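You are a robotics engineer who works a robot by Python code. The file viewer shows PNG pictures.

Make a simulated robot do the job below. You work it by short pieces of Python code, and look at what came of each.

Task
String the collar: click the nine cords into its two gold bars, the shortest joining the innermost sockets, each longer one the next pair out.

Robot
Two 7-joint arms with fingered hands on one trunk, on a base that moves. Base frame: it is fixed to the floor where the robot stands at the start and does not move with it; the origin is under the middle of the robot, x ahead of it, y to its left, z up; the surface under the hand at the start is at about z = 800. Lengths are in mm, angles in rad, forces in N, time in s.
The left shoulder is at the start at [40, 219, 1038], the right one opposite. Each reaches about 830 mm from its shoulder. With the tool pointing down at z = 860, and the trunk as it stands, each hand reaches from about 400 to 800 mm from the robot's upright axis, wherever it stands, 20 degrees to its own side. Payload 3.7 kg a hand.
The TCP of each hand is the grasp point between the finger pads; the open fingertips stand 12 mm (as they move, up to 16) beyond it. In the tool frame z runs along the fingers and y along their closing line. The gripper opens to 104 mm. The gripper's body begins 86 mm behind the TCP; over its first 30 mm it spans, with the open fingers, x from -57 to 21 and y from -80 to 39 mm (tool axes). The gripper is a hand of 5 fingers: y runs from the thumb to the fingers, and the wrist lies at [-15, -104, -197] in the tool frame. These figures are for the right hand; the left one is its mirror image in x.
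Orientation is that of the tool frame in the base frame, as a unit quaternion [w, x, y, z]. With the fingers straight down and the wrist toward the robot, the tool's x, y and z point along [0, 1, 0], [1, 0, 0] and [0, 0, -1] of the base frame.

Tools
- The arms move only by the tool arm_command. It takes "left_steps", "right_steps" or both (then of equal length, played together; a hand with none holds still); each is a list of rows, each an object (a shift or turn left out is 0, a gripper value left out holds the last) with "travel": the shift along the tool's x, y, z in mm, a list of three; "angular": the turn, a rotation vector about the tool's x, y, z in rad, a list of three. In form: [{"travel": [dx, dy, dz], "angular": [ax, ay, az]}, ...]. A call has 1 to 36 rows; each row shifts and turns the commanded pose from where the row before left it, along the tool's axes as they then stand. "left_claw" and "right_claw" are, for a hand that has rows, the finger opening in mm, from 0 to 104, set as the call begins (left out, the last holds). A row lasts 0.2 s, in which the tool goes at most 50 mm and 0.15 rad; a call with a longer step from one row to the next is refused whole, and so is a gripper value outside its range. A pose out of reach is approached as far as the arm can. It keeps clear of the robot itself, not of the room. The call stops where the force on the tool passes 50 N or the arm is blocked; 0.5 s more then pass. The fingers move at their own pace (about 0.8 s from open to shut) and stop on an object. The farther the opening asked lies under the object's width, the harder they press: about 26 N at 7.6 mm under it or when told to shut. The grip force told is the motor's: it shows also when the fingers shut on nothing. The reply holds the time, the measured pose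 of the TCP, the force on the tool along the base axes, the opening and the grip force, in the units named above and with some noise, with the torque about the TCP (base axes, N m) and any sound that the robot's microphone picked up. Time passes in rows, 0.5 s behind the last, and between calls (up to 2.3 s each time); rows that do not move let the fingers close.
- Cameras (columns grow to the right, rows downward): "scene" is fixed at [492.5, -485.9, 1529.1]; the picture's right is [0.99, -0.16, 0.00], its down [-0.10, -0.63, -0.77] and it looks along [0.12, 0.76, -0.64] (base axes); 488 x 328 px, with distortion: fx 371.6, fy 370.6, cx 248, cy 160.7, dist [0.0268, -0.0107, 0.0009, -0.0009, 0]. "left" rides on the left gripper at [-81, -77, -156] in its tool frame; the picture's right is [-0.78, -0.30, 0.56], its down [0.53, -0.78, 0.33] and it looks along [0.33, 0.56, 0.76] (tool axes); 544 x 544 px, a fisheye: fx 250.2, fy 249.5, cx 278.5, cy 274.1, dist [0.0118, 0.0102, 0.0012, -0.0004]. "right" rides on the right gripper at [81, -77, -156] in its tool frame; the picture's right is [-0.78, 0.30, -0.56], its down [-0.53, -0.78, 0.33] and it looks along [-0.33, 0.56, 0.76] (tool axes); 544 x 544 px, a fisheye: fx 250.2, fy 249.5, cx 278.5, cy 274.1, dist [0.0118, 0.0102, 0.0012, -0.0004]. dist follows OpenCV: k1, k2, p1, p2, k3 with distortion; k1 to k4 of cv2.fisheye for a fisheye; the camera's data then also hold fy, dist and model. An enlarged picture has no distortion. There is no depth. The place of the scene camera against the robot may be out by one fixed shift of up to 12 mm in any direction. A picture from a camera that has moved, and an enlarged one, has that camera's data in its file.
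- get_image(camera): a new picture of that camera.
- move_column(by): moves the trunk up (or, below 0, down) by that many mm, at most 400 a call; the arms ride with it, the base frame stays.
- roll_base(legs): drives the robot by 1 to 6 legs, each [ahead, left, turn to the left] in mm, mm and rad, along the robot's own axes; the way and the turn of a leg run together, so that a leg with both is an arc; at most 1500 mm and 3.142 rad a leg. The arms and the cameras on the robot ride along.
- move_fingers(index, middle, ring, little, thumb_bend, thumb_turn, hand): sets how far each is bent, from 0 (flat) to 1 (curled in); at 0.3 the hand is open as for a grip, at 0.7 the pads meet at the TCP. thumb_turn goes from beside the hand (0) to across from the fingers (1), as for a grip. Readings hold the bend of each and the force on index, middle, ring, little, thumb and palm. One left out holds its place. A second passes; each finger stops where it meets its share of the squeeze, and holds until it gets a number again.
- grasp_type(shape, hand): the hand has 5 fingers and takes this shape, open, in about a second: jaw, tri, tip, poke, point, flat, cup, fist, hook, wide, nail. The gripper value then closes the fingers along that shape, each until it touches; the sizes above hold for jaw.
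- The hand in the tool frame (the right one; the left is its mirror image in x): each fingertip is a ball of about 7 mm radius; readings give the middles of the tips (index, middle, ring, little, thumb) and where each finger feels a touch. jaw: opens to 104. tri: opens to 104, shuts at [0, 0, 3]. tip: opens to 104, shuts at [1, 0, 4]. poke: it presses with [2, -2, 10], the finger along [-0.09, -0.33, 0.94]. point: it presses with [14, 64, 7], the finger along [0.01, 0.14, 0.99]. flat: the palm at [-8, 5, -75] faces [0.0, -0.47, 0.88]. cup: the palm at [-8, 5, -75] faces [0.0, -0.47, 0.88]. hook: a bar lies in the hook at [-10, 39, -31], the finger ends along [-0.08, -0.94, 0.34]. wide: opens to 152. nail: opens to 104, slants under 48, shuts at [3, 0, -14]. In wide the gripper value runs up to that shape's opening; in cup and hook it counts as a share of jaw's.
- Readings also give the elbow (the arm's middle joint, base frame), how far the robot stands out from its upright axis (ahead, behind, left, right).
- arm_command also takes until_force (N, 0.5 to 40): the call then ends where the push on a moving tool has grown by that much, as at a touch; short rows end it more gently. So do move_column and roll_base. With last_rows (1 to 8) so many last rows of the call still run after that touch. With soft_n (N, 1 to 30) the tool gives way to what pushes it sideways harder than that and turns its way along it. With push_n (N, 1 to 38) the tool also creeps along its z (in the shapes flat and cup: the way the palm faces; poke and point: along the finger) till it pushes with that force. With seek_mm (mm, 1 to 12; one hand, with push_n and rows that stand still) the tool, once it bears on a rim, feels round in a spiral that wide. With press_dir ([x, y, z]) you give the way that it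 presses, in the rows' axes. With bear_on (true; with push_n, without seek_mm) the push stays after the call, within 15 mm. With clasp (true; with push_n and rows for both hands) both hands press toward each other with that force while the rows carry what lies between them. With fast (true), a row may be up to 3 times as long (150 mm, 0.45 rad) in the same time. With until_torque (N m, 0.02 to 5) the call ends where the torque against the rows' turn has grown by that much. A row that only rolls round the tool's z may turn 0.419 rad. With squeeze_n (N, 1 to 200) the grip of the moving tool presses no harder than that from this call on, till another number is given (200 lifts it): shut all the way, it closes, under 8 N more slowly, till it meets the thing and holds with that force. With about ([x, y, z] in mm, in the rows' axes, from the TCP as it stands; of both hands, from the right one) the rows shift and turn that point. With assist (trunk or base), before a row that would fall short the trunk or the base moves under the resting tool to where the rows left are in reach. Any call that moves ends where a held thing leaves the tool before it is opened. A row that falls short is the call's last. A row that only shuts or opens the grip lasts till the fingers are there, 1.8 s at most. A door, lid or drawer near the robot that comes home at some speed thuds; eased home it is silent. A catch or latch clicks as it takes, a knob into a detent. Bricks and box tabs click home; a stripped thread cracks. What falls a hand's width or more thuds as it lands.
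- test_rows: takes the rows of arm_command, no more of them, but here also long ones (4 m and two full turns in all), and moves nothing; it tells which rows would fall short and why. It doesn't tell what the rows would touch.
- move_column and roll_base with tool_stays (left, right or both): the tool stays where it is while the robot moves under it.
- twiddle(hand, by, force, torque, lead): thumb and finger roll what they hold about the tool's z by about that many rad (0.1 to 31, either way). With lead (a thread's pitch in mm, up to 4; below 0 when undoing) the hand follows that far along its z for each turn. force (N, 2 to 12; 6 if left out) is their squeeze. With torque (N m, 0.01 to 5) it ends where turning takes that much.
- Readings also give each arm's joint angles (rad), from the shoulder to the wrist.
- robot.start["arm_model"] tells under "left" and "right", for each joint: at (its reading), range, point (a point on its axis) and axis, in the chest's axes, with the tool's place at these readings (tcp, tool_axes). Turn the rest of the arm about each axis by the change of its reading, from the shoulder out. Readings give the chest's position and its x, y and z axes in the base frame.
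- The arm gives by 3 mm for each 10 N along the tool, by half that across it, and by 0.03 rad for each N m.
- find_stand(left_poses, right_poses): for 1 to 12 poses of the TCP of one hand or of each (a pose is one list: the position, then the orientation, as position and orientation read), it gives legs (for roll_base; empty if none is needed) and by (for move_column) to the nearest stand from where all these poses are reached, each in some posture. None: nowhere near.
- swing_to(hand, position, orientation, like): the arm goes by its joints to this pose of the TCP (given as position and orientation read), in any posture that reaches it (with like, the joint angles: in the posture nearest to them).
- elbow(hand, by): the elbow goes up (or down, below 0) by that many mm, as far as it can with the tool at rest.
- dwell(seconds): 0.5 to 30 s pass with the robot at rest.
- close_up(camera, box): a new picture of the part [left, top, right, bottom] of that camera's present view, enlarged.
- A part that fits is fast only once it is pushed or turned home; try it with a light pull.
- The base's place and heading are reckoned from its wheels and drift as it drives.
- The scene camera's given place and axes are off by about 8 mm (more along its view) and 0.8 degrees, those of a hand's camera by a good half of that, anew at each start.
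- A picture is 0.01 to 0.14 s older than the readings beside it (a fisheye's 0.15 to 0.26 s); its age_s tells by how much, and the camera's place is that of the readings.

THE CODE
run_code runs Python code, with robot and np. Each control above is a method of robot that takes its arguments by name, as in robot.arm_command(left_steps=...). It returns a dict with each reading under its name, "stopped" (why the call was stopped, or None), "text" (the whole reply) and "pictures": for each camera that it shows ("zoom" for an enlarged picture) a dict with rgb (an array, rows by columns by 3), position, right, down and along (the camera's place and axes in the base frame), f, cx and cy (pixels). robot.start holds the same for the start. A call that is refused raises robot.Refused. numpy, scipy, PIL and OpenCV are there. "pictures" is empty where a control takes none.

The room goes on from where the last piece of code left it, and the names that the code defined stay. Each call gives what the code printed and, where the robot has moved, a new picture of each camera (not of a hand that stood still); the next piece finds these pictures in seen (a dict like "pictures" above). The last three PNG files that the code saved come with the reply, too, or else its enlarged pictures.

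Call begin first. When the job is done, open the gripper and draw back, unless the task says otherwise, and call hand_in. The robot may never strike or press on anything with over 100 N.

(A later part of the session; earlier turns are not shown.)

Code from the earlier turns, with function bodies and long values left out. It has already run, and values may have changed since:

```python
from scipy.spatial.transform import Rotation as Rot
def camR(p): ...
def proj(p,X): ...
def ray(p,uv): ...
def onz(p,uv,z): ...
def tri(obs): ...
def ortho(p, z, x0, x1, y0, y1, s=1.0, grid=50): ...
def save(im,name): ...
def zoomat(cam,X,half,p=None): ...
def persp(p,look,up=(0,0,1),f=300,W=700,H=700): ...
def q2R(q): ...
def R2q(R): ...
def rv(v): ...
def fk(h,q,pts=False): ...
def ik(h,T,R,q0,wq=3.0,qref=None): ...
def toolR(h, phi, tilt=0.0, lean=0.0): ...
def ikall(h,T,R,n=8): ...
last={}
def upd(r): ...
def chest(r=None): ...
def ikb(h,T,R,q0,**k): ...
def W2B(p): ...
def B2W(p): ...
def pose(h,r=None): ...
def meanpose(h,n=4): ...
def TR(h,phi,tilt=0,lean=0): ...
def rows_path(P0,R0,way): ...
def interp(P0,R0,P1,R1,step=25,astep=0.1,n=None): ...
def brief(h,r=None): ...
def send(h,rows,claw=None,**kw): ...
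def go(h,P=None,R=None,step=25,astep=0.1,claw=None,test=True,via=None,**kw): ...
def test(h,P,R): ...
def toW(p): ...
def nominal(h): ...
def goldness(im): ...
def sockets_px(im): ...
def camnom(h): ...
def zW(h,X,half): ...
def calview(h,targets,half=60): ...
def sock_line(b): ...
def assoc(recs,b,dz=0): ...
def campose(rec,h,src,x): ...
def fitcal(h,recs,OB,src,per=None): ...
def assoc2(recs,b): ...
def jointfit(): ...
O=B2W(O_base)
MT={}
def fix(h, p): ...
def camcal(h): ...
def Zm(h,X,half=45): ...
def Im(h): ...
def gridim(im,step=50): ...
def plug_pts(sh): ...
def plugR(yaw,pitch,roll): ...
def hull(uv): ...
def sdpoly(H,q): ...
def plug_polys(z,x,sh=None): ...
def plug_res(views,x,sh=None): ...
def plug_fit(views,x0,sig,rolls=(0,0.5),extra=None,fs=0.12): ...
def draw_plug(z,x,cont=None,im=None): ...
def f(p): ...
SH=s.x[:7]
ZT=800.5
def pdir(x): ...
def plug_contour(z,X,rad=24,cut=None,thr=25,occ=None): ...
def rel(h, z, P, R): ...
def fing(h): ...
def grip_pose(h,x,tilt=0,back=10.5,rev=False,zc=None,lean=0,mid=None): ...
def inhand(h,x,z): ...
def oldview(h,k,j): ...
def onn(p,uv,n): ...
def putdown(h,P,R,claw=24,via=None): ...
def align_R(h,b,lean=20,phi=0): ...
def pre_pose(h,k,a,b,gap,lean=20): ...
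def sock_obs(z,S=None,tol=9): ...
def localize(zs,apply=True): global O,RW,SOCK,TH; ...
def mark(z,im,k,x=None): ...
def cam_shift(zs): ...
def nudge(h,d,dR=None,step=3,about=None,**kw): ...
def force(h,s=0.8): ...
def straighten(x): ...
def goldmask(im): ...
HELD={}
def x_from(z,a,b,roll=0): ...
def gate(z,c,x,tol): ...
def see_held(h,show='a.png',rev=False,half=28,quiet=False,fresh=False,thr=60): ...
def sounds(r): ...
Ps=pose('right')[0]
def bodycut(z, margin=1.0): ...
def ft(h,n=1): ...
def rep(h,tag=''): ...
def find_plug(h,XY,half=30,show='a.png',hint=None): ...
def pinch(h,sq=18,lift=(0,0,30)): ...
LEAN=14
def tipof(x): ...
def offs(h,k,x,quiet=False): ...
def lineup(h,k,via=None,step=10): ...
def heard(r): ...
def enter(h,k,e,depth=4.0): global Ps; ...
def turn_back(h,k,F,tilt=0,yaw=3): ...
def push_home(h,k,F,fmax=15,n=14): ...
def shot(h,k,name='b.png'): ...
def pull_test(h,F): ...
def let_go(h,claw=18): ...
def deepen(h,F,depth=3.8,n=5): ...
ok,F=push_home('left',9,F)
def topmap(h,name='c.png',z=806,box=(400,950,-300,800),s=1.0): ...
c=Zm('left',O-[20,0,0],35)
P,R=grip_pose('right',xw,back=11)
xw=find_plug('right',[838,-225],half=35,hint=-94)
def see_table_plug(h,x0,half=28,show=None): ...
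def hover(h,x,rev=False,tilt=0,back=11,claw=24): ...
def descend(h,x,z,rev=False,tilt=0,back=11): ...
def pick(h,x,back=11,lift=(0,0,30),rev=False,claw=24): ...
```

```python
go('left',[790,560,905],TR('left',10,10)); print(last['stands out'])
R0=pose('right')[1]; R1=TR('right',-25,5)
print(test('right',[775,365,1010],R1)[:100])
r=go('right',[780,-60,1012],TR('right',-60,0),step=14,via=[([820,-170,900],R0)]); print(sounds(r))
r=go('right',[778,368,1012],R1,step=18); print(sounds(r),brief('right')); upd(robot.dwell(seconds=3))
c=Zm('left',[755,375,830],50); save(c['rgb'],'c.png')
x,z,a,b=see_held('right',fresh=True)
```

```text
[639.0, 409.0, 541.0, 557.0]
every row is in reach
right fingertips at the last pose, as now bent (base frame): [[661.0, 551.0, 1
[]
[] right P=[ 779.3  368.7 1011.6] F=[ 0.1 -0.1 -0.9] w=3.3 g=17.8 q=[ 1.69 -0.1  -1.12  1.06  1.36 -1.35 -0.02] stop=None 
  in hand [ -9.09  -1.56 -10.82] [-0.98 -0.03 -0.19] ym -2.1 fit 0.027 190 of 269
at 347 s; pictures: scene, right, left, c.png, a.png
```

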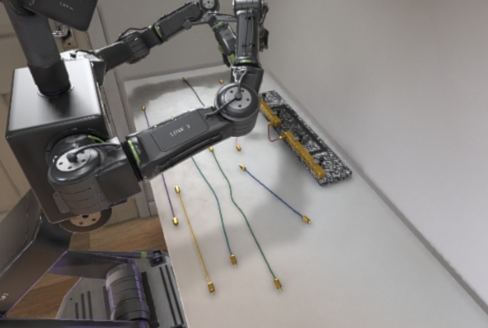

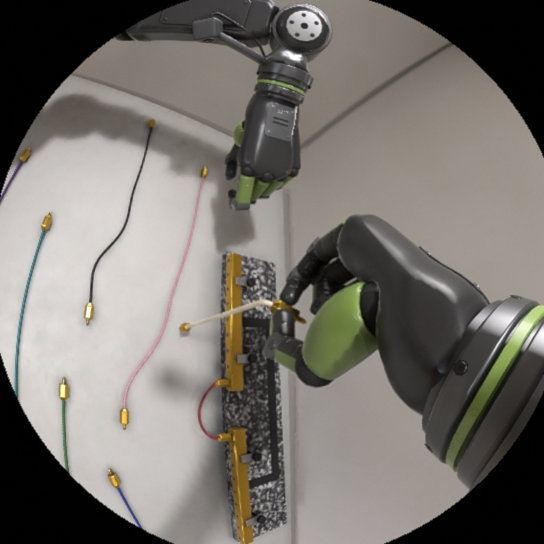

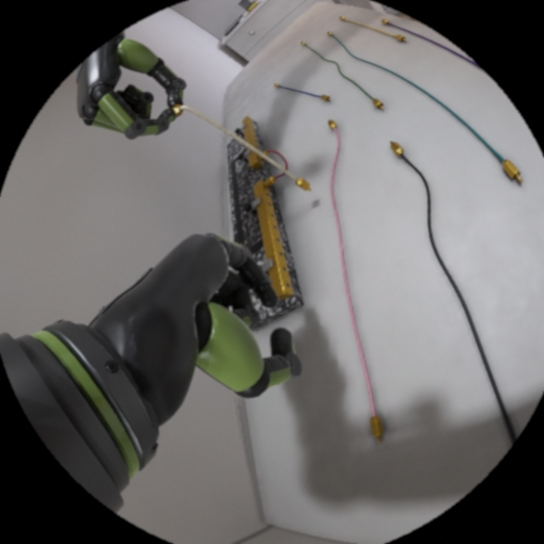

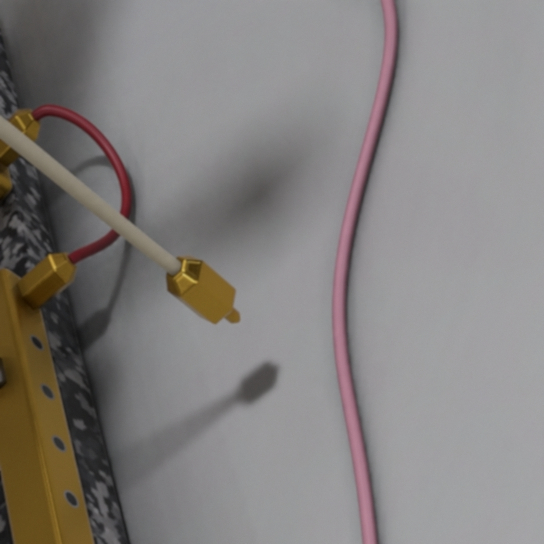

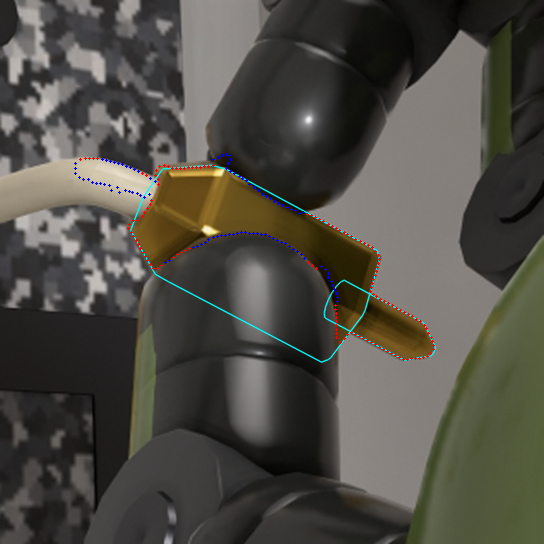

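```python
p=topmap('right',box=(560,900,100,800),s=1.5)
print(tri([(p,(185,327)),(Im('left'),(304,185))]))
```

```text
(array([761.77, 376.3 , 843.07]), array([0.59, 0.59]))
at 347 s; pictures: c.png
```

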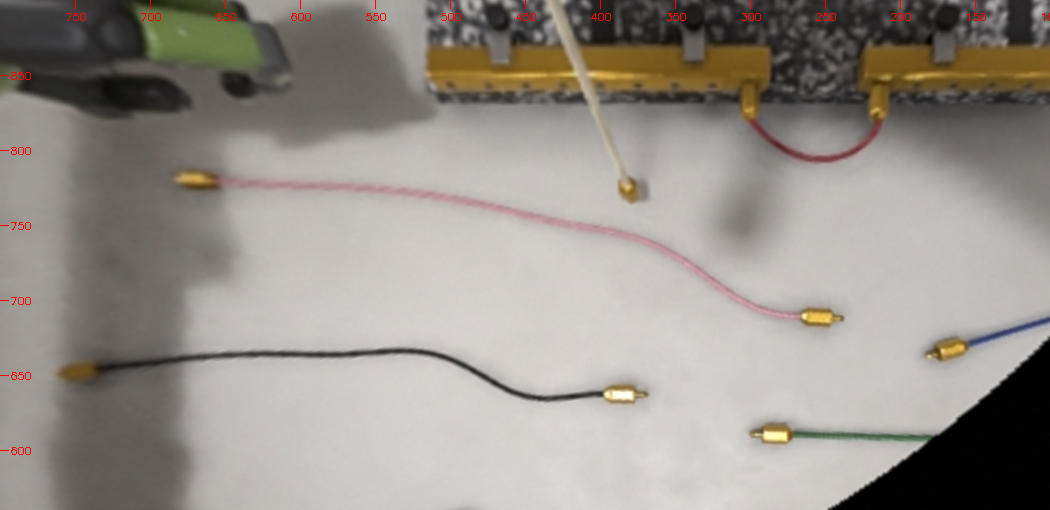

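```python
P0=pose('right')[0]; d=np.array([750-761.8,338-376.3,0]); Pa=P0+d
go('right',Pa+[0,0,-15],R1,step=6); upd(robot.dwell(seconds=2))
via=[(Pa+[0,-3,-33],R1),(Pa+[2,-45,-70],TR('right',-20,0,4)),([772,230,890],TR('right',-10,-3,10)),([775,205,850],TR('right',-3,-8,14))]
x,e=lineup('right',7,via=via,step=8)
F,r=enter('right',7,e); F=deepen('right',F); shot('right',7)
```

```text
in hand [ -9.29  -1.23 -10.72] [-0.98 -0.01 -0.19] ym -2.1 fit 0.046 173 of 247
  tip-socket [-24.1   -0.02  -0.12] angles [ 1.  -0.1] cam shift [-1.37  0.34 -0.01] 3 0.02
  in hand [ -8.29  -2.16 -12.35] [-0.98 -0.01 -0.2 ] ym -2.1 fit 0.059 120 of 412
  tip-socket [-8.75 -1.47  1.67] angles [-0.1  0.8] cam shift [-1.12  1.22 -0.1 ] 3 0.01
  enter  [2.3 0.9 1.3] F [-3.  -1.1 -0.8] T [ 0.   -0.04 -0.03] [16.0, 0.0, 0.0, 0.0, 16.8, 0.0] [4.2, 6.9, -13.4] [2.9, -12.4, -15.2] []
  deepen[] [ 4.2 -0.8 -0.4] F [-4.6  0.  -0.7] T [-0.   -0.04 -0.01] [16.8, 0.0, 0.0, 0.1, 16.1, 0.0] [4.2, 6.9, -13.4] [2.9, -12.4, -15.2] []
at 366 s; pictures: scene, right, a.png, b.png
```

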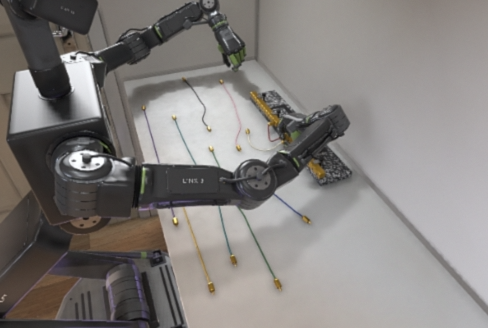

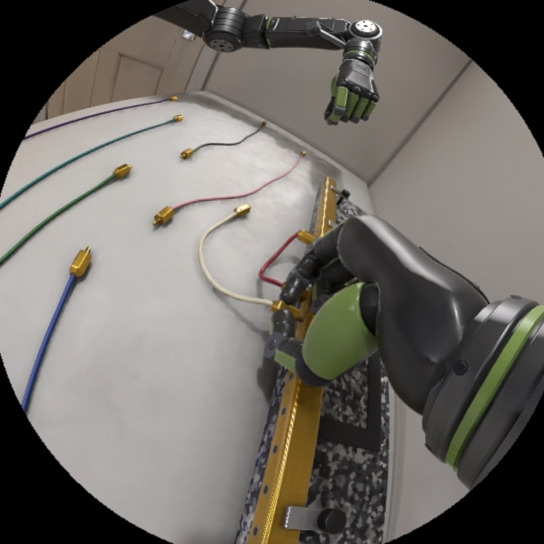

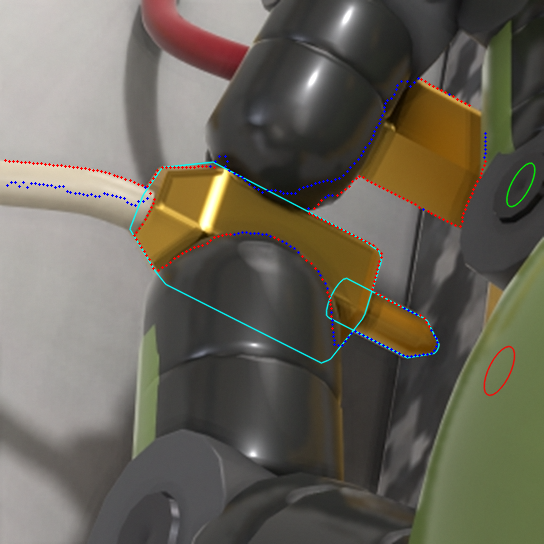

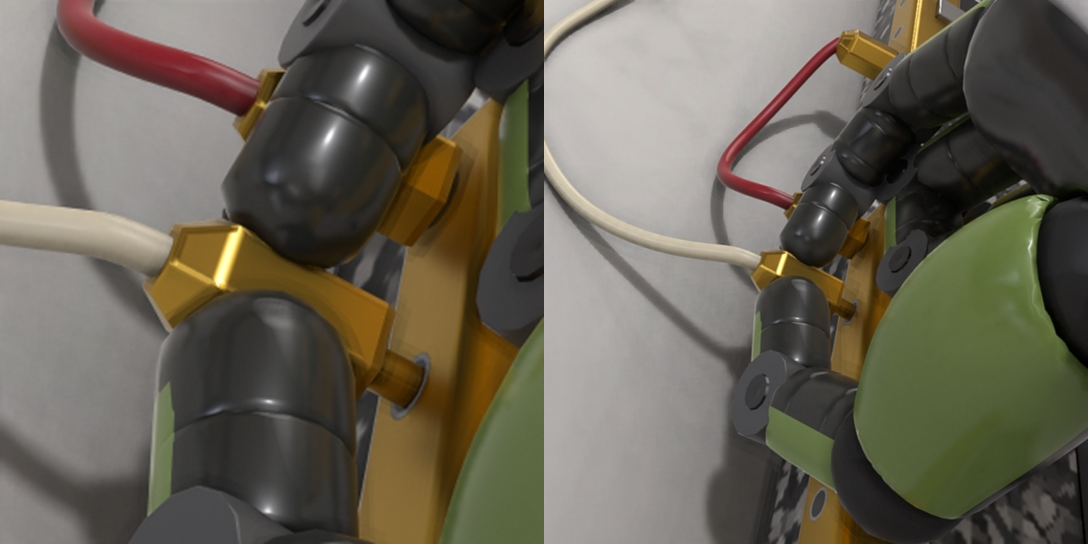

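```python
F=turn_back('right',7,F); ok,F=push_home('right',7,F); print(ok); shot('right',7)
if ok and pull_test('right',F): print(let_go('right'))
```

```text
turn[] [ 5.3  0.4 -0.9] F [-5.2  0.3 -0.1] T [ 0.02  0.   -0.02] [18.3, 0.0, 0.0, 0.1, 16.2, 0.2] [4.2, 6.9, -13.4] [2.9, -12.4, -15.2] []
  turn[] [ 6.4  0.7 -0.7] F [-4.8  1.  -2. ] T [0.02 0.   0.  ] [17.3, 0.0, 0.0, 0.0, 16.1, 0.0] [4.2, 6.9, -13.4] [2.9, -12.4, -15.2] []
  turn[] [ 6.9  0.5 -0.7] F [-3.9  1.7 -2.3] T [0.   0.01 0.04] [18.4, 0.0, 0.1, 0.1, 16.2, 0.0] [4.2, 6.9, -13.4] [2.9, -12.4, -15.2] []
  turn[] [6.5 0.6 0.4] F [-5.7  1.8 -1.9] T [0.02 0.   0.01] [19.2, 0.1, 0.0, 0.0, 16.6, 0.1] [4.2, 6.9, -13.4] [2.9, -12.4, -15.2] []
  push[] [6.7 0.8 0.1] F [-6.9  0.7 -0.6] T [ 0.01 -0.03 -0.01] [20.6, 0.1, 0.0, 0.0, 17.0, 0.0] [4.2, 6.9, -13.4] [2.9, -12.4, -15.2] []
  push[] [ 7.1  0.6 -0.8] F [-7.8  1.  -1.7] T [ 0.02 -0.01  0.03] [19.2, 0.1, 0.1, 0.1, 16.9, 0.1] [4.2, 6.9, -13.4] [2.9, -12.4, -15.2] []
  push[] [ 7.4  0.7 -0.9] F [-8.5  1.  -0.7] T [ 0.01 -0.03 -0.  ] [20.8, 0.1, 0.0, 0.0, 17.0, 0.0] [4.2, 6.9, -13.4] [2.9, -12.4, -15.2] []
  push[] [10.2  2.1 -0.8] F [-10.4  -0.3   0.8] T [ 0.01 -0.05  0.01] [20.6, 0.0, 0.1, 0.0, 18.7, 0.0] [4.2, 6.9, -13.4] [2.9, -12.4, -15.2] []
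  push[] [9.8 1.8 0.6] F [-10.7  -0.2   0.6] T [ 0.04 -0.06 -0.03] [20.5, 0.0, 0.1, 0.1, 19.0, 0.0] [4.2, 7.0, -14.4] [2.9, -12.4, -15.2] []
  push[] [11.2 -0.1 -0.5] F [-11.2  -0.9   0.3] T [ 0.01 -0.07 -0.02] [19.6, 0.0, 0.0, 0.1, 18.7, 0.1] [4.2, 7.0, -14.4] [2.9, -12.2, -15.2] []
  push['heard: snap'] [11.7  0.2 -1.1] F [-9.9  0.8  0.3] T [ 0.04 -0.06  0.02] [21.4, 0.0, 0.0, 0.0, 18.3, 0.0] [4.2, 7.0, -14.4] [2.9, -12.2, -15.2] []
True
  pull [ 2.1 -1.4  0.4] [12.6  0.5 -1.3]
  open [] w=19.0 g=0.1 ff=[4.5, 0.0, 0.0, 0.0, 0.1, 0.1] tips=[3.6, 16.5, -13.8],[3.4, -16.9, -13.3] touch=[[4.7, 19.2, -7.3], None, None, None, None]
  away []
True
at 393 s; pictures: scene, right, b.png
```

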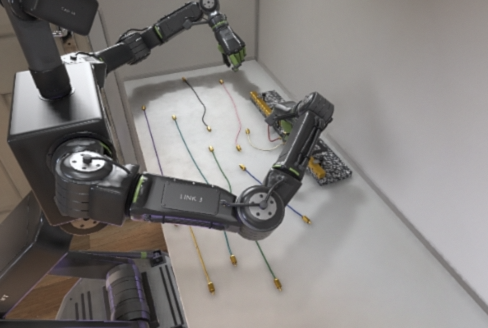

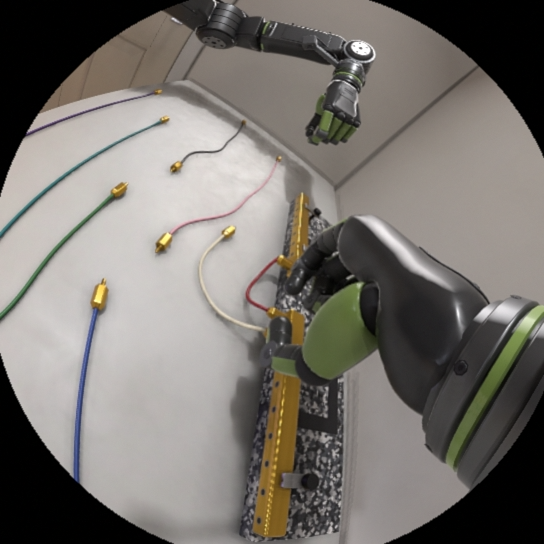

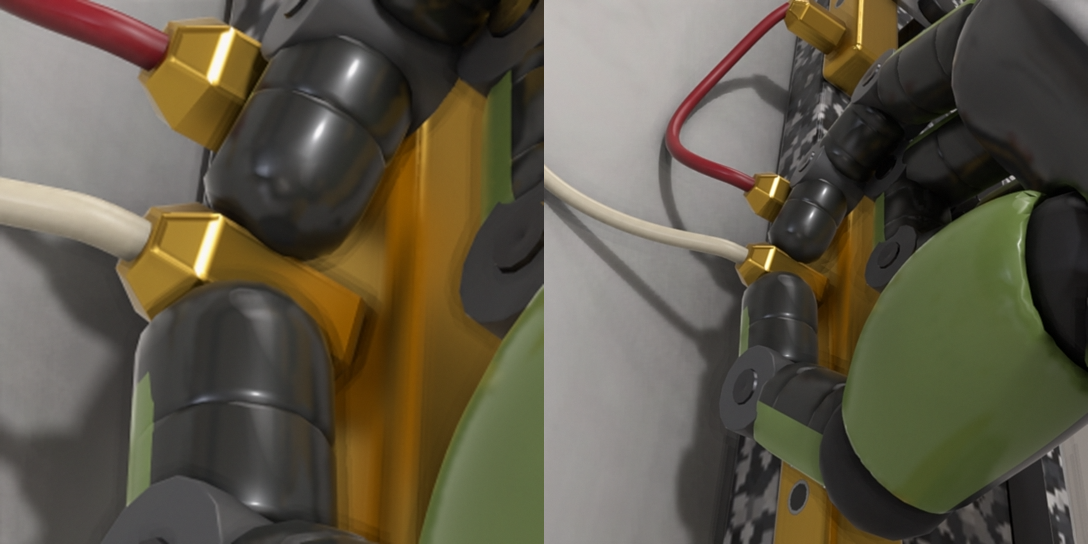

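```python
def let_go(h,claw=16):
    o=1 if h=='left' else -1
    P0,R0=pose(h); u=-R0[:,1]
    r=send(h,rows_path(P0,R0,[(P0+u*s,R0) for s in(0.7,1.8,3,3,3)]),claw=claw); print('  open',heard(r),fing(h))
    r=nudge(h,[-5,o*5,22],step=4,until_force=4); print('  away',sounds(r))
    if not r['stopped']: r=nudge(h,[-25,o*10,30],step=10)
    return not r['stopped']
def lineup(h,k,via=None,step=10,gap=26):
    a,b=HELD[h]; P,R=pre_pose(h,k,a,b,gap,LEAN)
    r=go(h,P,R,step=step,astep=0.08,via=via)
    if r['stopped'] or sounds(r): print('  !!',sounds(r))
    upd(robot.dwell(seconds=0.5))
    x,z,a1,b1=see_held(h,show=None,fresh=True); e=offs(h,k,x); im1=mark(z,draw_plug(z,x,z['cont']),k); save(im1,'a.png')
    assert np.abs(e[1:]).max()<6 and abs(e[0]+gap)<6 and np.abs(x[3:5]).max()<0.2,'odd pose'
    assert np.linalg.norm(a1-a)<2.5,'moved in hand'
    a=a1+0.4*(a-a1)@np.outer(*(2*[(a1-MT[h][0])/np.linalg.norm(a1-MT[h][0])])); b=b1; HELD[h]=(a,b)
    x=x_from(z,a,b,x[5]); roll=x[5]
    nudge(h,[-e[0]-7,-e[1],-e[2]],straighten(x),about=tipof(x)); upd(robot.dwell(seconds=0.5))
    z=Zm(h,pose(h)[0]+pose(h)[1]@a,28); x=x_from(z,a,b,roll); e=offs(h,k,x)
    save(np.hstack([im1,mark(z,draw_plug(z,x),k)]),'a.png')
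    assert np.abs(e[1:]).max()<2.5 and abs(e[0]+7)<3,'odd pose'
    return x,e
def is_in(h,F):
    return (pose(h)[0]-Ps)[0]>2.6 and F[0]>-7
p=Im('right'); X=onz(p,(229,232),806); print(X)
go('right',[740,40,920],TR('right',0,15))
xb=find_plug('left',X,half=25,show='c.png')
x,z,a,b=pick('left',xb)
```

```text
[748.08 323.56 806.  ]
  plug [750.7 330.9] yaw 72.0 fit 0.045 138 of 139
  hover [750.98 331.77 806.     1.24   0.    -0.02] 0.04 0.87 [546.0, 408.0, 480.0, 533.0]
  lateral corr [-0.7 -0.3] fit 0.039 0.76 yaw 70.2 roll 1
  touch z 792.6 True [0.3, 0.0, 0.0, 0.0, 0.0, 0.0]
  shut w=6.9 g=5.1 ff=[5.2, 0.0, 0.1, 0.0, 4.6, 0.0] tips=[-3.6, 8.9, -14.5],[-2.4, -13.3, -14.9] touch=[[-3.4, 5.6, -12.5], None, None, None, [-2.5, -8.1, -12.0]]
  held None w=3.8 g=18.0 ff=[15.9, 0.1, 0.0, 0.1, 17.0, 0.0] tips=[-4.0, 7.8, -13.1],[-3.6, -12.1, -14.3] touch=[[-0.9, 2.6, -8.5], None, None, None, [-1.3, -7.5, -9.6]]
  in hand [ 10.15  -1.99 -10.94] [ 0.98 -0.05 -0.2 ] ym -1.8 fit 0.029 198 of 249
at 408 s; pictures: scene, right, left, c.png, b.png, a.png
```

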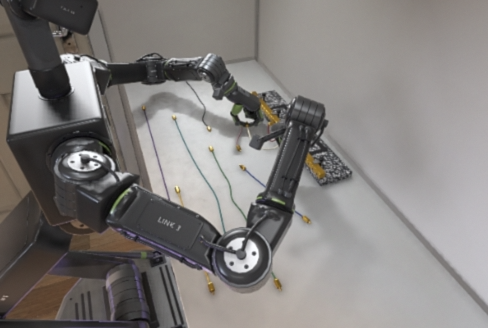

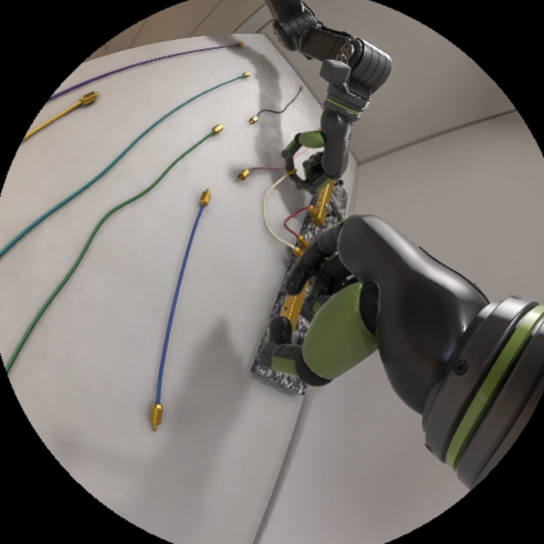

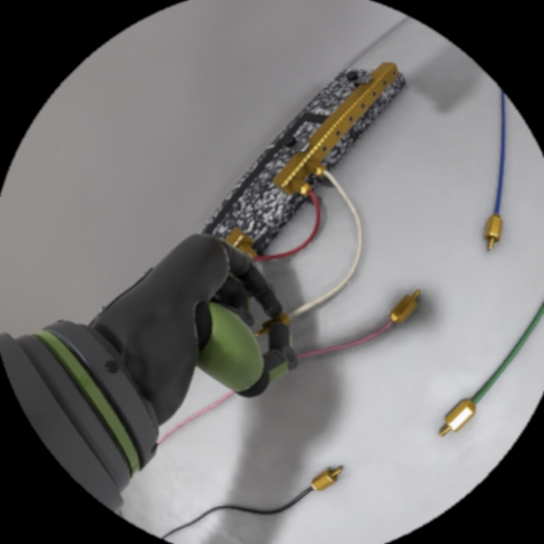

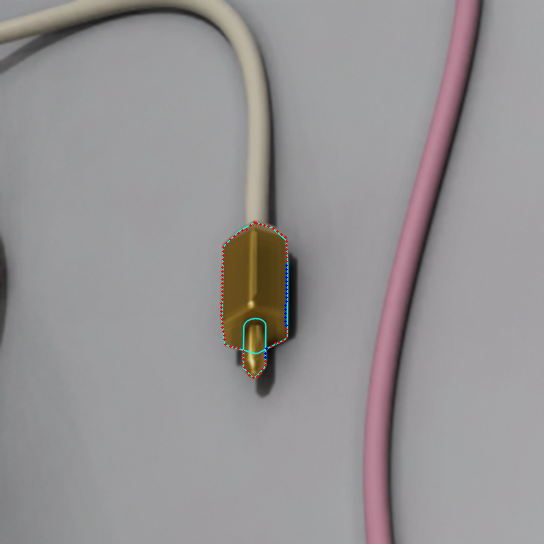

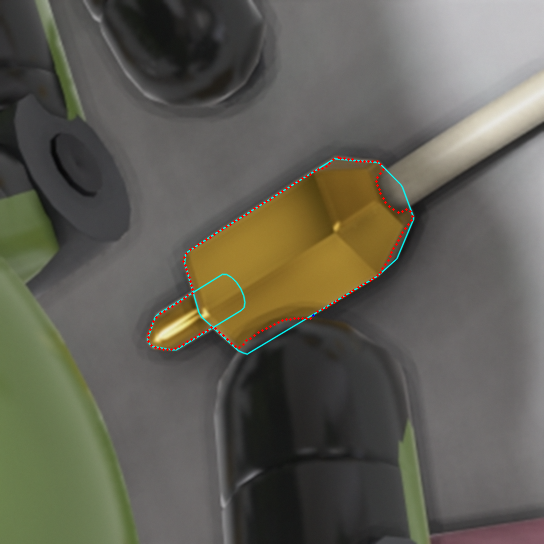

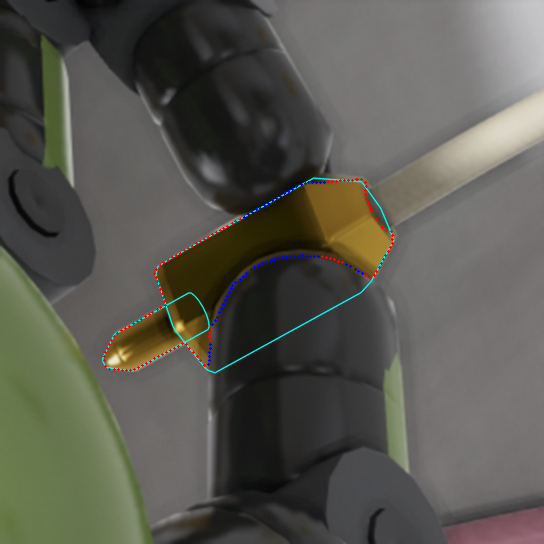

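```python
x,e=lineup('left',10,via=[([765,322,830],TR('left',35,-3,-7))],step=6)
F,r=enter('left',10,e); F=deepen('left',F); shot('left',10); print(is_in('left',F))
```

```text
in hand [  8.46  -3.66 -14.92] [ 0.92 -0.12 -0.37] ym -1.8 fit 0.048 121 of 144
  tip-socket [-27.76   3.17   6.03] angles [6.4 8.9] cam shift [0.59 0.37 0.21] 3 0.03
Traceback (most recent call last):
  File "code65", line 2, in <module>
    x,e=lineup('left',10,via=[([765,322,830],TR('left',35,-3,-7))],step=6)
        ~~~~~~^^^^^^^^^^^^^^^^^^^^^^^^^^^^^^^^^^^^^^^^^^^^^^^^^^^^^^^^^^^^
  File "code64", line 15, in lineup
    assert np.abs(e[1:]).max()<6 and abs(e[0]+gap)<6 and np.abs(x[3:5]).max()<0.2,'odd pose'
           ^^^^^^^^^^^^^^^^^^^^^^^^^^^^^^^^^^^^^^^^^^^^^^^^^^^^^^^^^^^^^^^^^^^^^^
AssertionError: odd pose
at 412 s; pictures: scene, left, a.png
```

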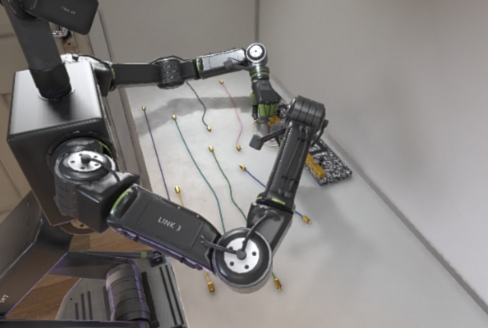

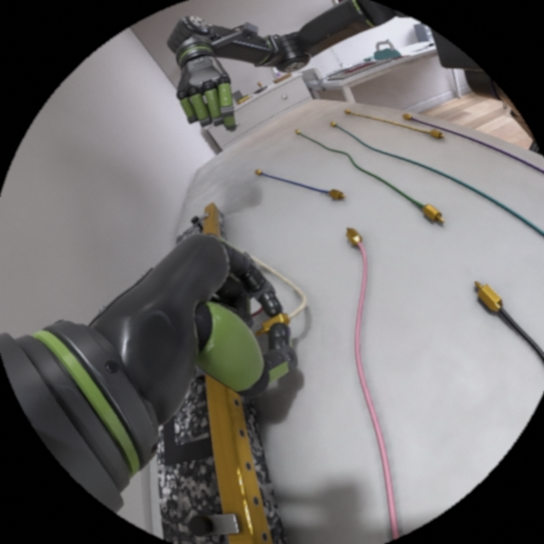

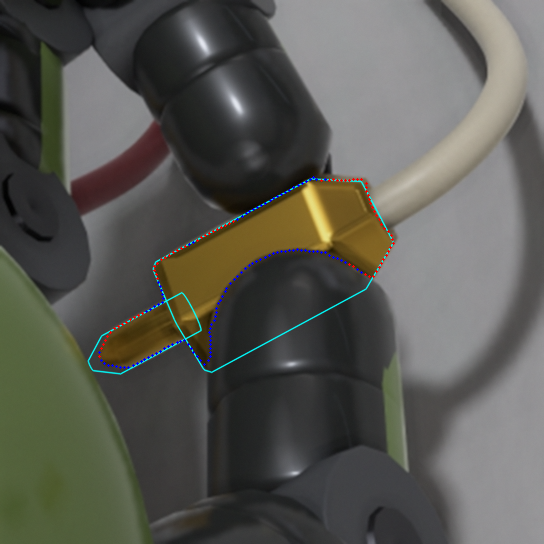

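```python
def occ_fn(h,z):
    sg=1 if h=='right' else -1; tp=np.array(last[h+'_fingertips']); th=tp[4]; ix=tp[0]
    segs=[(th,np.array([2.6*sg,-35,-24.5]),9.0),(ix,ix+[0,1,-1],7.3)]
    def f(q):
        out=np.zeros(len(q),bool)
        for A,B,rad in segs:
            for s in np.linspace(0,1,8):
                X=z['P']+z['R']@(A+(B-A)*s); d=X-z['position']; L=np.linalg.norm(d)
                rays=np.c_[(q[:,0]-z['cx'])/z['f'],(q[:,1]-z['cy'])/z['f'],np.ones(len(q))]@camR(z); rays/=np.linalg.norm(rays,axis=1)[:,None]
                out|=np.linalg.norm(np.cross(rays,d),axis=1)<rad
        return out
    return f
def see_held(h,show='a.png',rev=False,half=28,quiet=False,fresh=False,thr=15,z=None):
    P,R=pose(h); sg=(-1 if h=='right' else 1); tp=np.array(last[h+'_fingertips']); ym=(tp[0,1]+tp[4,1])/2+0.3
    s2=-1 if rev else 1
    g0=np.array([-2.5*sg,ym,-9.3]); b0=np.array([sg*s2,0,-0.17*s2]); b0/=np.linalg.norm(b0)
    if z is None: z=Zm(h,P+R@(g0+3*b0),half)
    oc=occ_fn(h,z); q,fr,sc=plug_contour(z,P+R@g0,thr=thr); k=~oc(q); c=(q[k],fr[k],sc)
    def extra(x):
        a=z['R'].T@(x[:3]-z['P']); b=z['R'].T@pdir(x); g=a+b*(-2.5*sg-a[0])/b[0]
        return np.array([(g[1]-ym)/0.6,(g[2]+9.3)/0.8])*1.0
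    starts=[(g0+u*b0,b0) for u in(9.5,12)] if fresh or h not in HELD else [HELD[h]]
    best=None
    for a,b in starts:
        x=x_from(z,a,b); x0=x.copy()
        for tol,rolls in((2.2,(0,0.35,0.7)),(0.8,(0,))):
            x,e=plug_fit([(z,gate(z,c,x,tol))],x,[3,3,3,.15,.15,9],rolls=rolls,extra=extra)
        n=gate(z,c,x,0.2)[1].sum()
        if best is None or n>best[0]: best=(n,x,e)
    n,x,e=best; a,b=inhand(h,x,z); HELD[h]=(a,b); z['cont']=c
    if not quiet: print('  in hand',a,b.round(3),'tip',a+b*SH[6],'ym',round(ym,1),'fit',round(e,3),n,'of',c[1].sum())
    if show: save(draw_plug(z,x,c),show)
    return x,z,a,b
x,z,a,b=see_held('left',fresh=True); e=offs('left',10,x)
```

```text
in hand [  9.99  -1.89 -11.48] [ 0.97 -0.05 -0.24] tip [ 18.89  -2.34 -13.65] ym -1.8 fit 0.035 187 of 239
  tip-socket [-26.87  -0.42   1.85] angles [0.5 2.2] cam shift [0.59 0.36 0.21] 3 0.03
at 412 s; pictures: a.png
```

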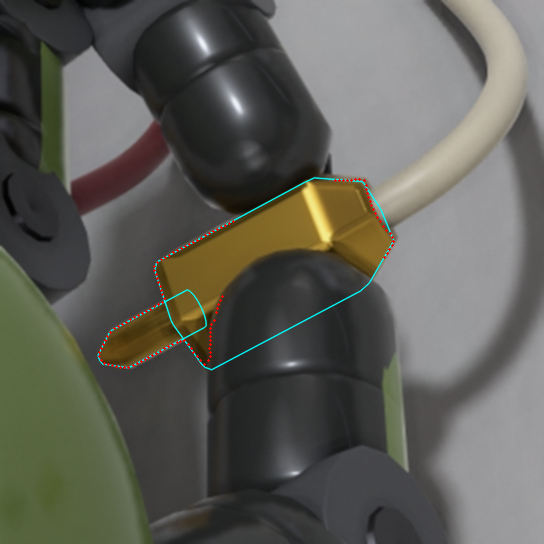

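```python
x,e=lineup('left',10,step=6)
F,r=enter('left',10,e); F=deepen('left',F); shot('left',10); print(is_in('left',F))
```

```text
in hand [ 10.02  -1.88 -11.47] [ 0.97 -0.05 -0.24] tip [ 18.9   -2.35 -13.68] ym -1.8 fit 0.033 186 of 240
  tip-socket [-26.18   1.09   0.06] angles [0.3 0.4] cam shift [-0.33 -1.3  -0.26] 3 0.03
  tip-socket [-6.81 -0.04 -1.32] angles [-0.2  0.2] cam shift [ 0.29 -0.6   0.52] 2 0.02
  enter STOP [0.4 1.4 0.3] F [-0.5 -0.4 -0.4] T [0.01 0.01 0.01] [18.2, 0.1, 0.1, 0.0, 17.9, 0.1] [-4.0, 7.8, -13.1] [-2.7, -12.0, -15.4] []
  deepen[] [ 3.1  1.6 -0.9] F [-1.7 -0.1 -1.1] T [ 0.04 -0.02  0.  ] [18.3, 0.0, 0.1, 0.0, 18.8, 0.1] [-4.0, 7.8, -13.1] [-2.7, -12.0, -15.4] []
  deepen[] [ 3.7 -0.2 -1.3] F [-3.1  0.9 -1.5] T [-0.    0.03  0.04] [18.3, 0.0, 0.1, 0.1, 19.2, 0.1] [-4.0, 7.8, -13.1] [-2.7, -12.0, -15.4] []
  deepen[] [ 4.2 -0.2 -1.5] F [-5.9 -0.  -0.4] T [ 0.03 -0.05  0.13] [18.6, 0.0, 0.0, 0.1, 21.0, 0.1] [-4.0, 7.8, -13.1] [-2.7, -12.0, -15.4] []
True
at 424 s; pictures: scene, left, a.png, b.png
```

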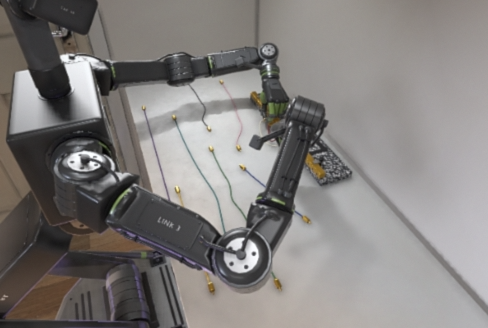

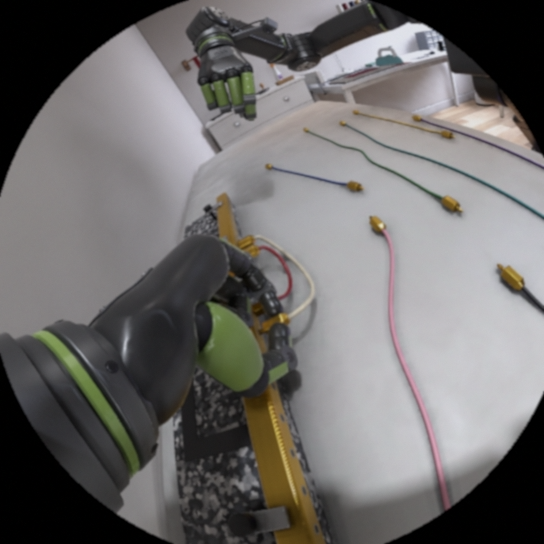

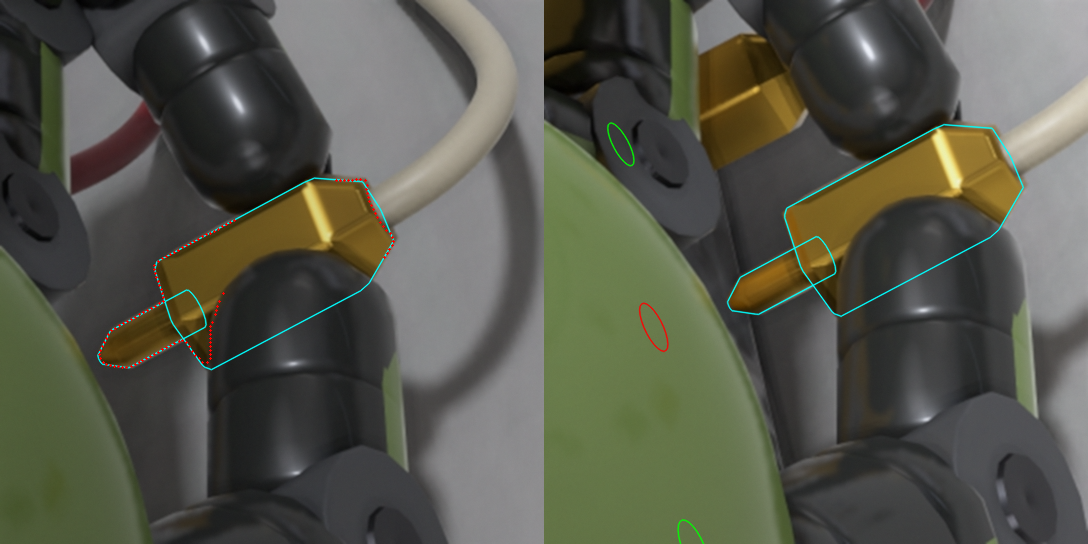

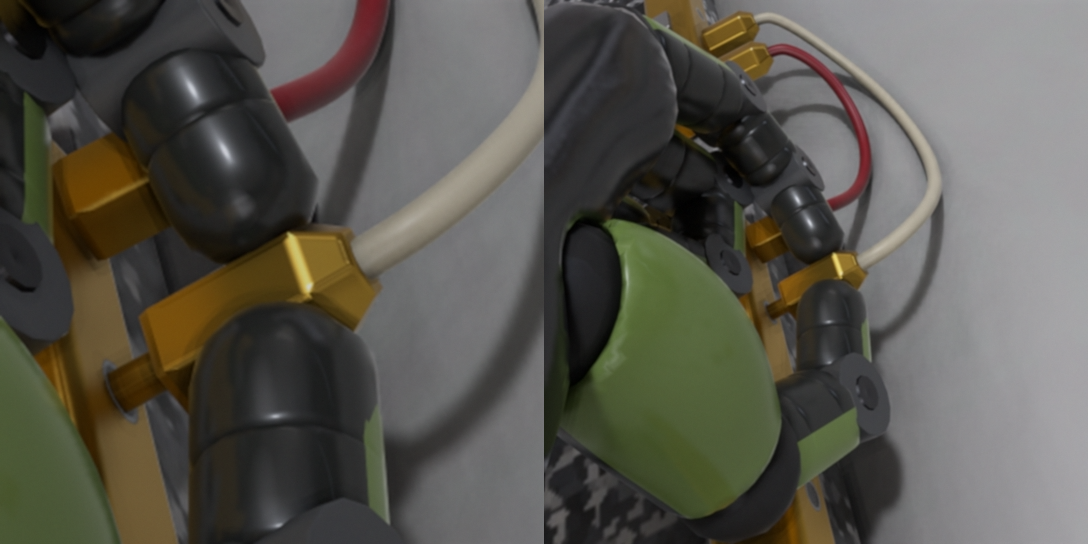

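```python
VERB=False
def rep(h,tag=''):
    F,T=ft(h,2); ff=last[h+'_finger forces']; d=(pose(h)[0]-Ps)
    extra=' OTHER '+str(ff) if max(ff[1:4]+[ff[5]])>0.8 else ''
    print(f"{tag} d={d[0]:.1f} F={F.round(1)} Tz={T[2]:.2f} i/t={ff[0]}/{ff[4]}{extra}",*heard(last)); return F
def finish(h,k,F):
    F=turn_back(h,k,F); ok,F=push_home(h,k,F); shot(h,k,'c.png')
    if ok and pull_test(h,F): return let_go(h)
    return False
print(finish('left',10,F))
```

```text
turn[] d=4.8 F=[-2.4 -0.7 -2.3] Tz=-0.00 i/t=18.4/17.9
  turn[] d=4.8 F=[-3.8 -1.4 -1.8] Tz=-0.01 i/t=19.8/17.0
  turn[] d=5.3 F=[-2.2 -1.2 -1.9] Tz=-0.00 i/t=19.8/17.8
  turn[] d=7.1 F=[-4.9 -1.7 -2.5] Tz=0.01 i/t=19.1/17.4
  push[] d=7.4 F=[-4.6 -2.2 -2.3] Tz=0.00 i/t=19.4/16.9
  push[] d=8.5 F=[-6.6 -1.9 -1.9] Tz=-0.06 i/t=19.5/17.0
  push[] d=8.8 F=[-7.9 -1.7 -0.2] Tz=-0.01 i/t=21.0/16.9
  push[] d=11.1 F=[-8.  -1.  -0.6] Tz=0.00 i/t=21.2/17.1
  push[] d=11.5 F=[-6.5 -1.4 -0.5] Tz=-0.01 i/t=21.4/16.8
  push['heard: snap'] d=13.9 F=[-6.3 -1.  -0.6] Tz=0.00 i/t=21.8/18.9
  pull [ 2.  -0.8 -0.3] [12.9  0.3 -2.6]
  open [] w=16.4 g=0.2 ff=[2.4, 0.1, 0.0, 0.1, 0.1, 0.0] tips=[-3.1, 15.9, -13.4],[-3.2, -16.2, -15.1] touch=[[-3.5, 19.7, -7.2], None, None, None, None]
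  away []
True
at 448 s; pictures: scene, left, c.png
```

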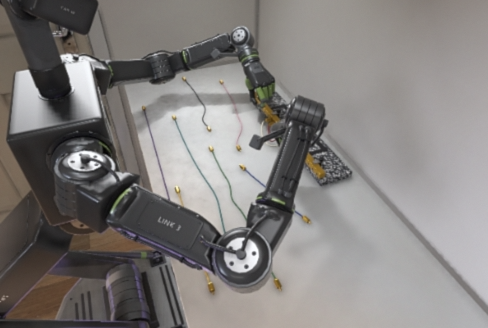

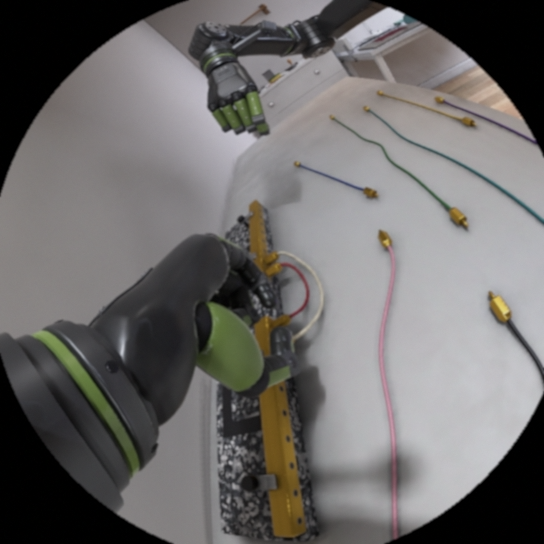

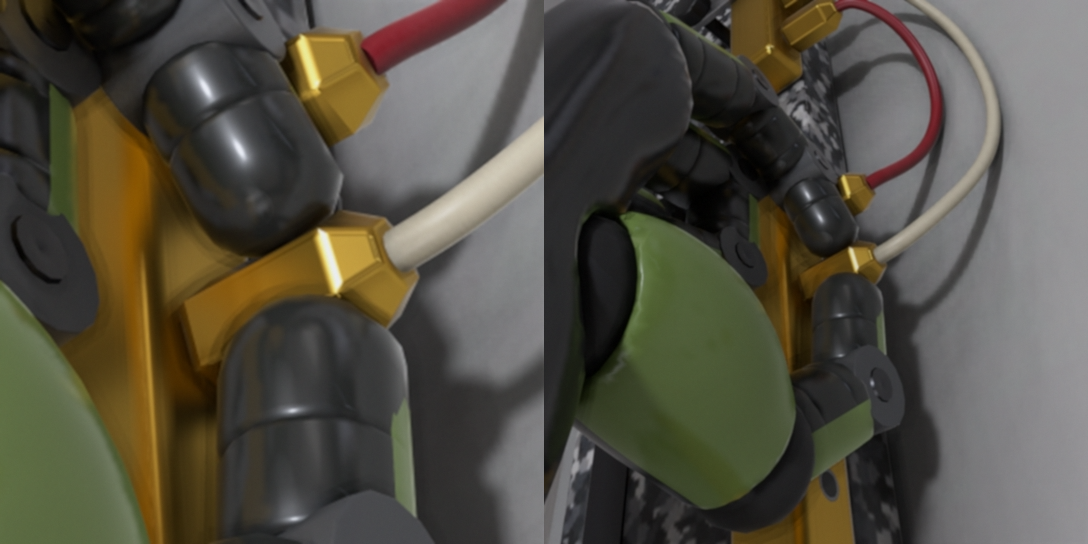

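```python
def let_go(h,claw=16):
    o=1 if h=='left' else -1
    P0,R0=pose(h); u=-R0[:,1]-0.4*R0[:,2]
    r=send(h,rows_path(P0,R0,[(P0+u*s,R0) for s in(0.8,2.2,3.5,3.5,3.5)]),claw=claw); print('  open',heard(r),last[h+'_finger forces'])
    r=nudge(h,[-5,o*5,22],step=4,until_force=4); print('  away',sounds(r))
    if not r['stopped']: r=nudge(h,[-25,o*10,30],step=10)
    return not r['stopped']
go('left',[770,480,920],TR('left',10,10))
c=Zm('left',O-[30,0,0],45); save(c['rgb'],'c.png')
xb=find_plug('right',[740,-72],half=35,hint=-73,show=None)
x,z,a,b=pick('right',xb,back=10)
x,e=lineup('right',6,via=[([750,0,870],TR('right',-45,0,0)),([770,150,850],TR('right',-5,-8,12))],step=12)
F,r=enter('right',6,e); F=deepen('right',F); shot('right',6); print(is_in('right',F))
```

```text
plug [741.6 -80.7] yaw -72.8 fit 0.062 199 of 203
  hover [742.64 -81.34 806.    -1.28   0.    -0.07] 0.032 0.96 [572.0, 408.0, 535.0, 583.0]
  lateral corr [-1.3 -0.5] fit 0.044 0.83 yaw -73.5 roll 59
  touch z 793.8 True [1.4, 0.0, 0.0, 0.0, 0.1, 0.0]
  shut w=8.8 g=5.2 ff=[5.1, 0.0, 0.0, 0.1, 4.1, 0.0] tips=[4.7, 9.5, -14.3],[2.7, -13.6, -15.9] touch=[[3.7, 7.9, -11.4], None, None, None, [2.6, -7.5, -13.3]]
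  held None w=4.8 g=18.2 ff=[17.0, 0.1, 0.1, 0.0, 17.6, 0.0] tips=[3.9, 8.2, -13.7],[2.3, -12.3, -14.9] touch=[[1.5, 2.6, -9.2], None, None, None, [1.9, -6.7, -8.8]]
  in hand [ -7.28  -1.59 -11.23] [-0.98 -0.05 -0.19] tip [-16.26  -2.03 -13.01] ym -1.8 fit 0.025 189 of 191
  in hand [ -6.67  -2.2  -12.23] [-0.98 -0.05 -0.19] tip [-15.66  -2.65 -13.96] ym -1.8 fit 0.021 184 of 193
  tip-socket [-27.13   0.31   0.22] angles [ 0.1 -0.4] cam shift [-0.96 -0.12  0.18] 3 0.03
  tip-socket [-6.17 -0.66 -0.43] angles [ 0.1 -0.4] cam shift [-1.07  0.14 -0.39] 2 0.01
  enter  d=4.0 F=[-2.7  0.1  0. ] Tz=-0.04 i/t=18.4/19.2
True
at 478 s; pictures: scene, right, left, c.png, a.png, b.png
```

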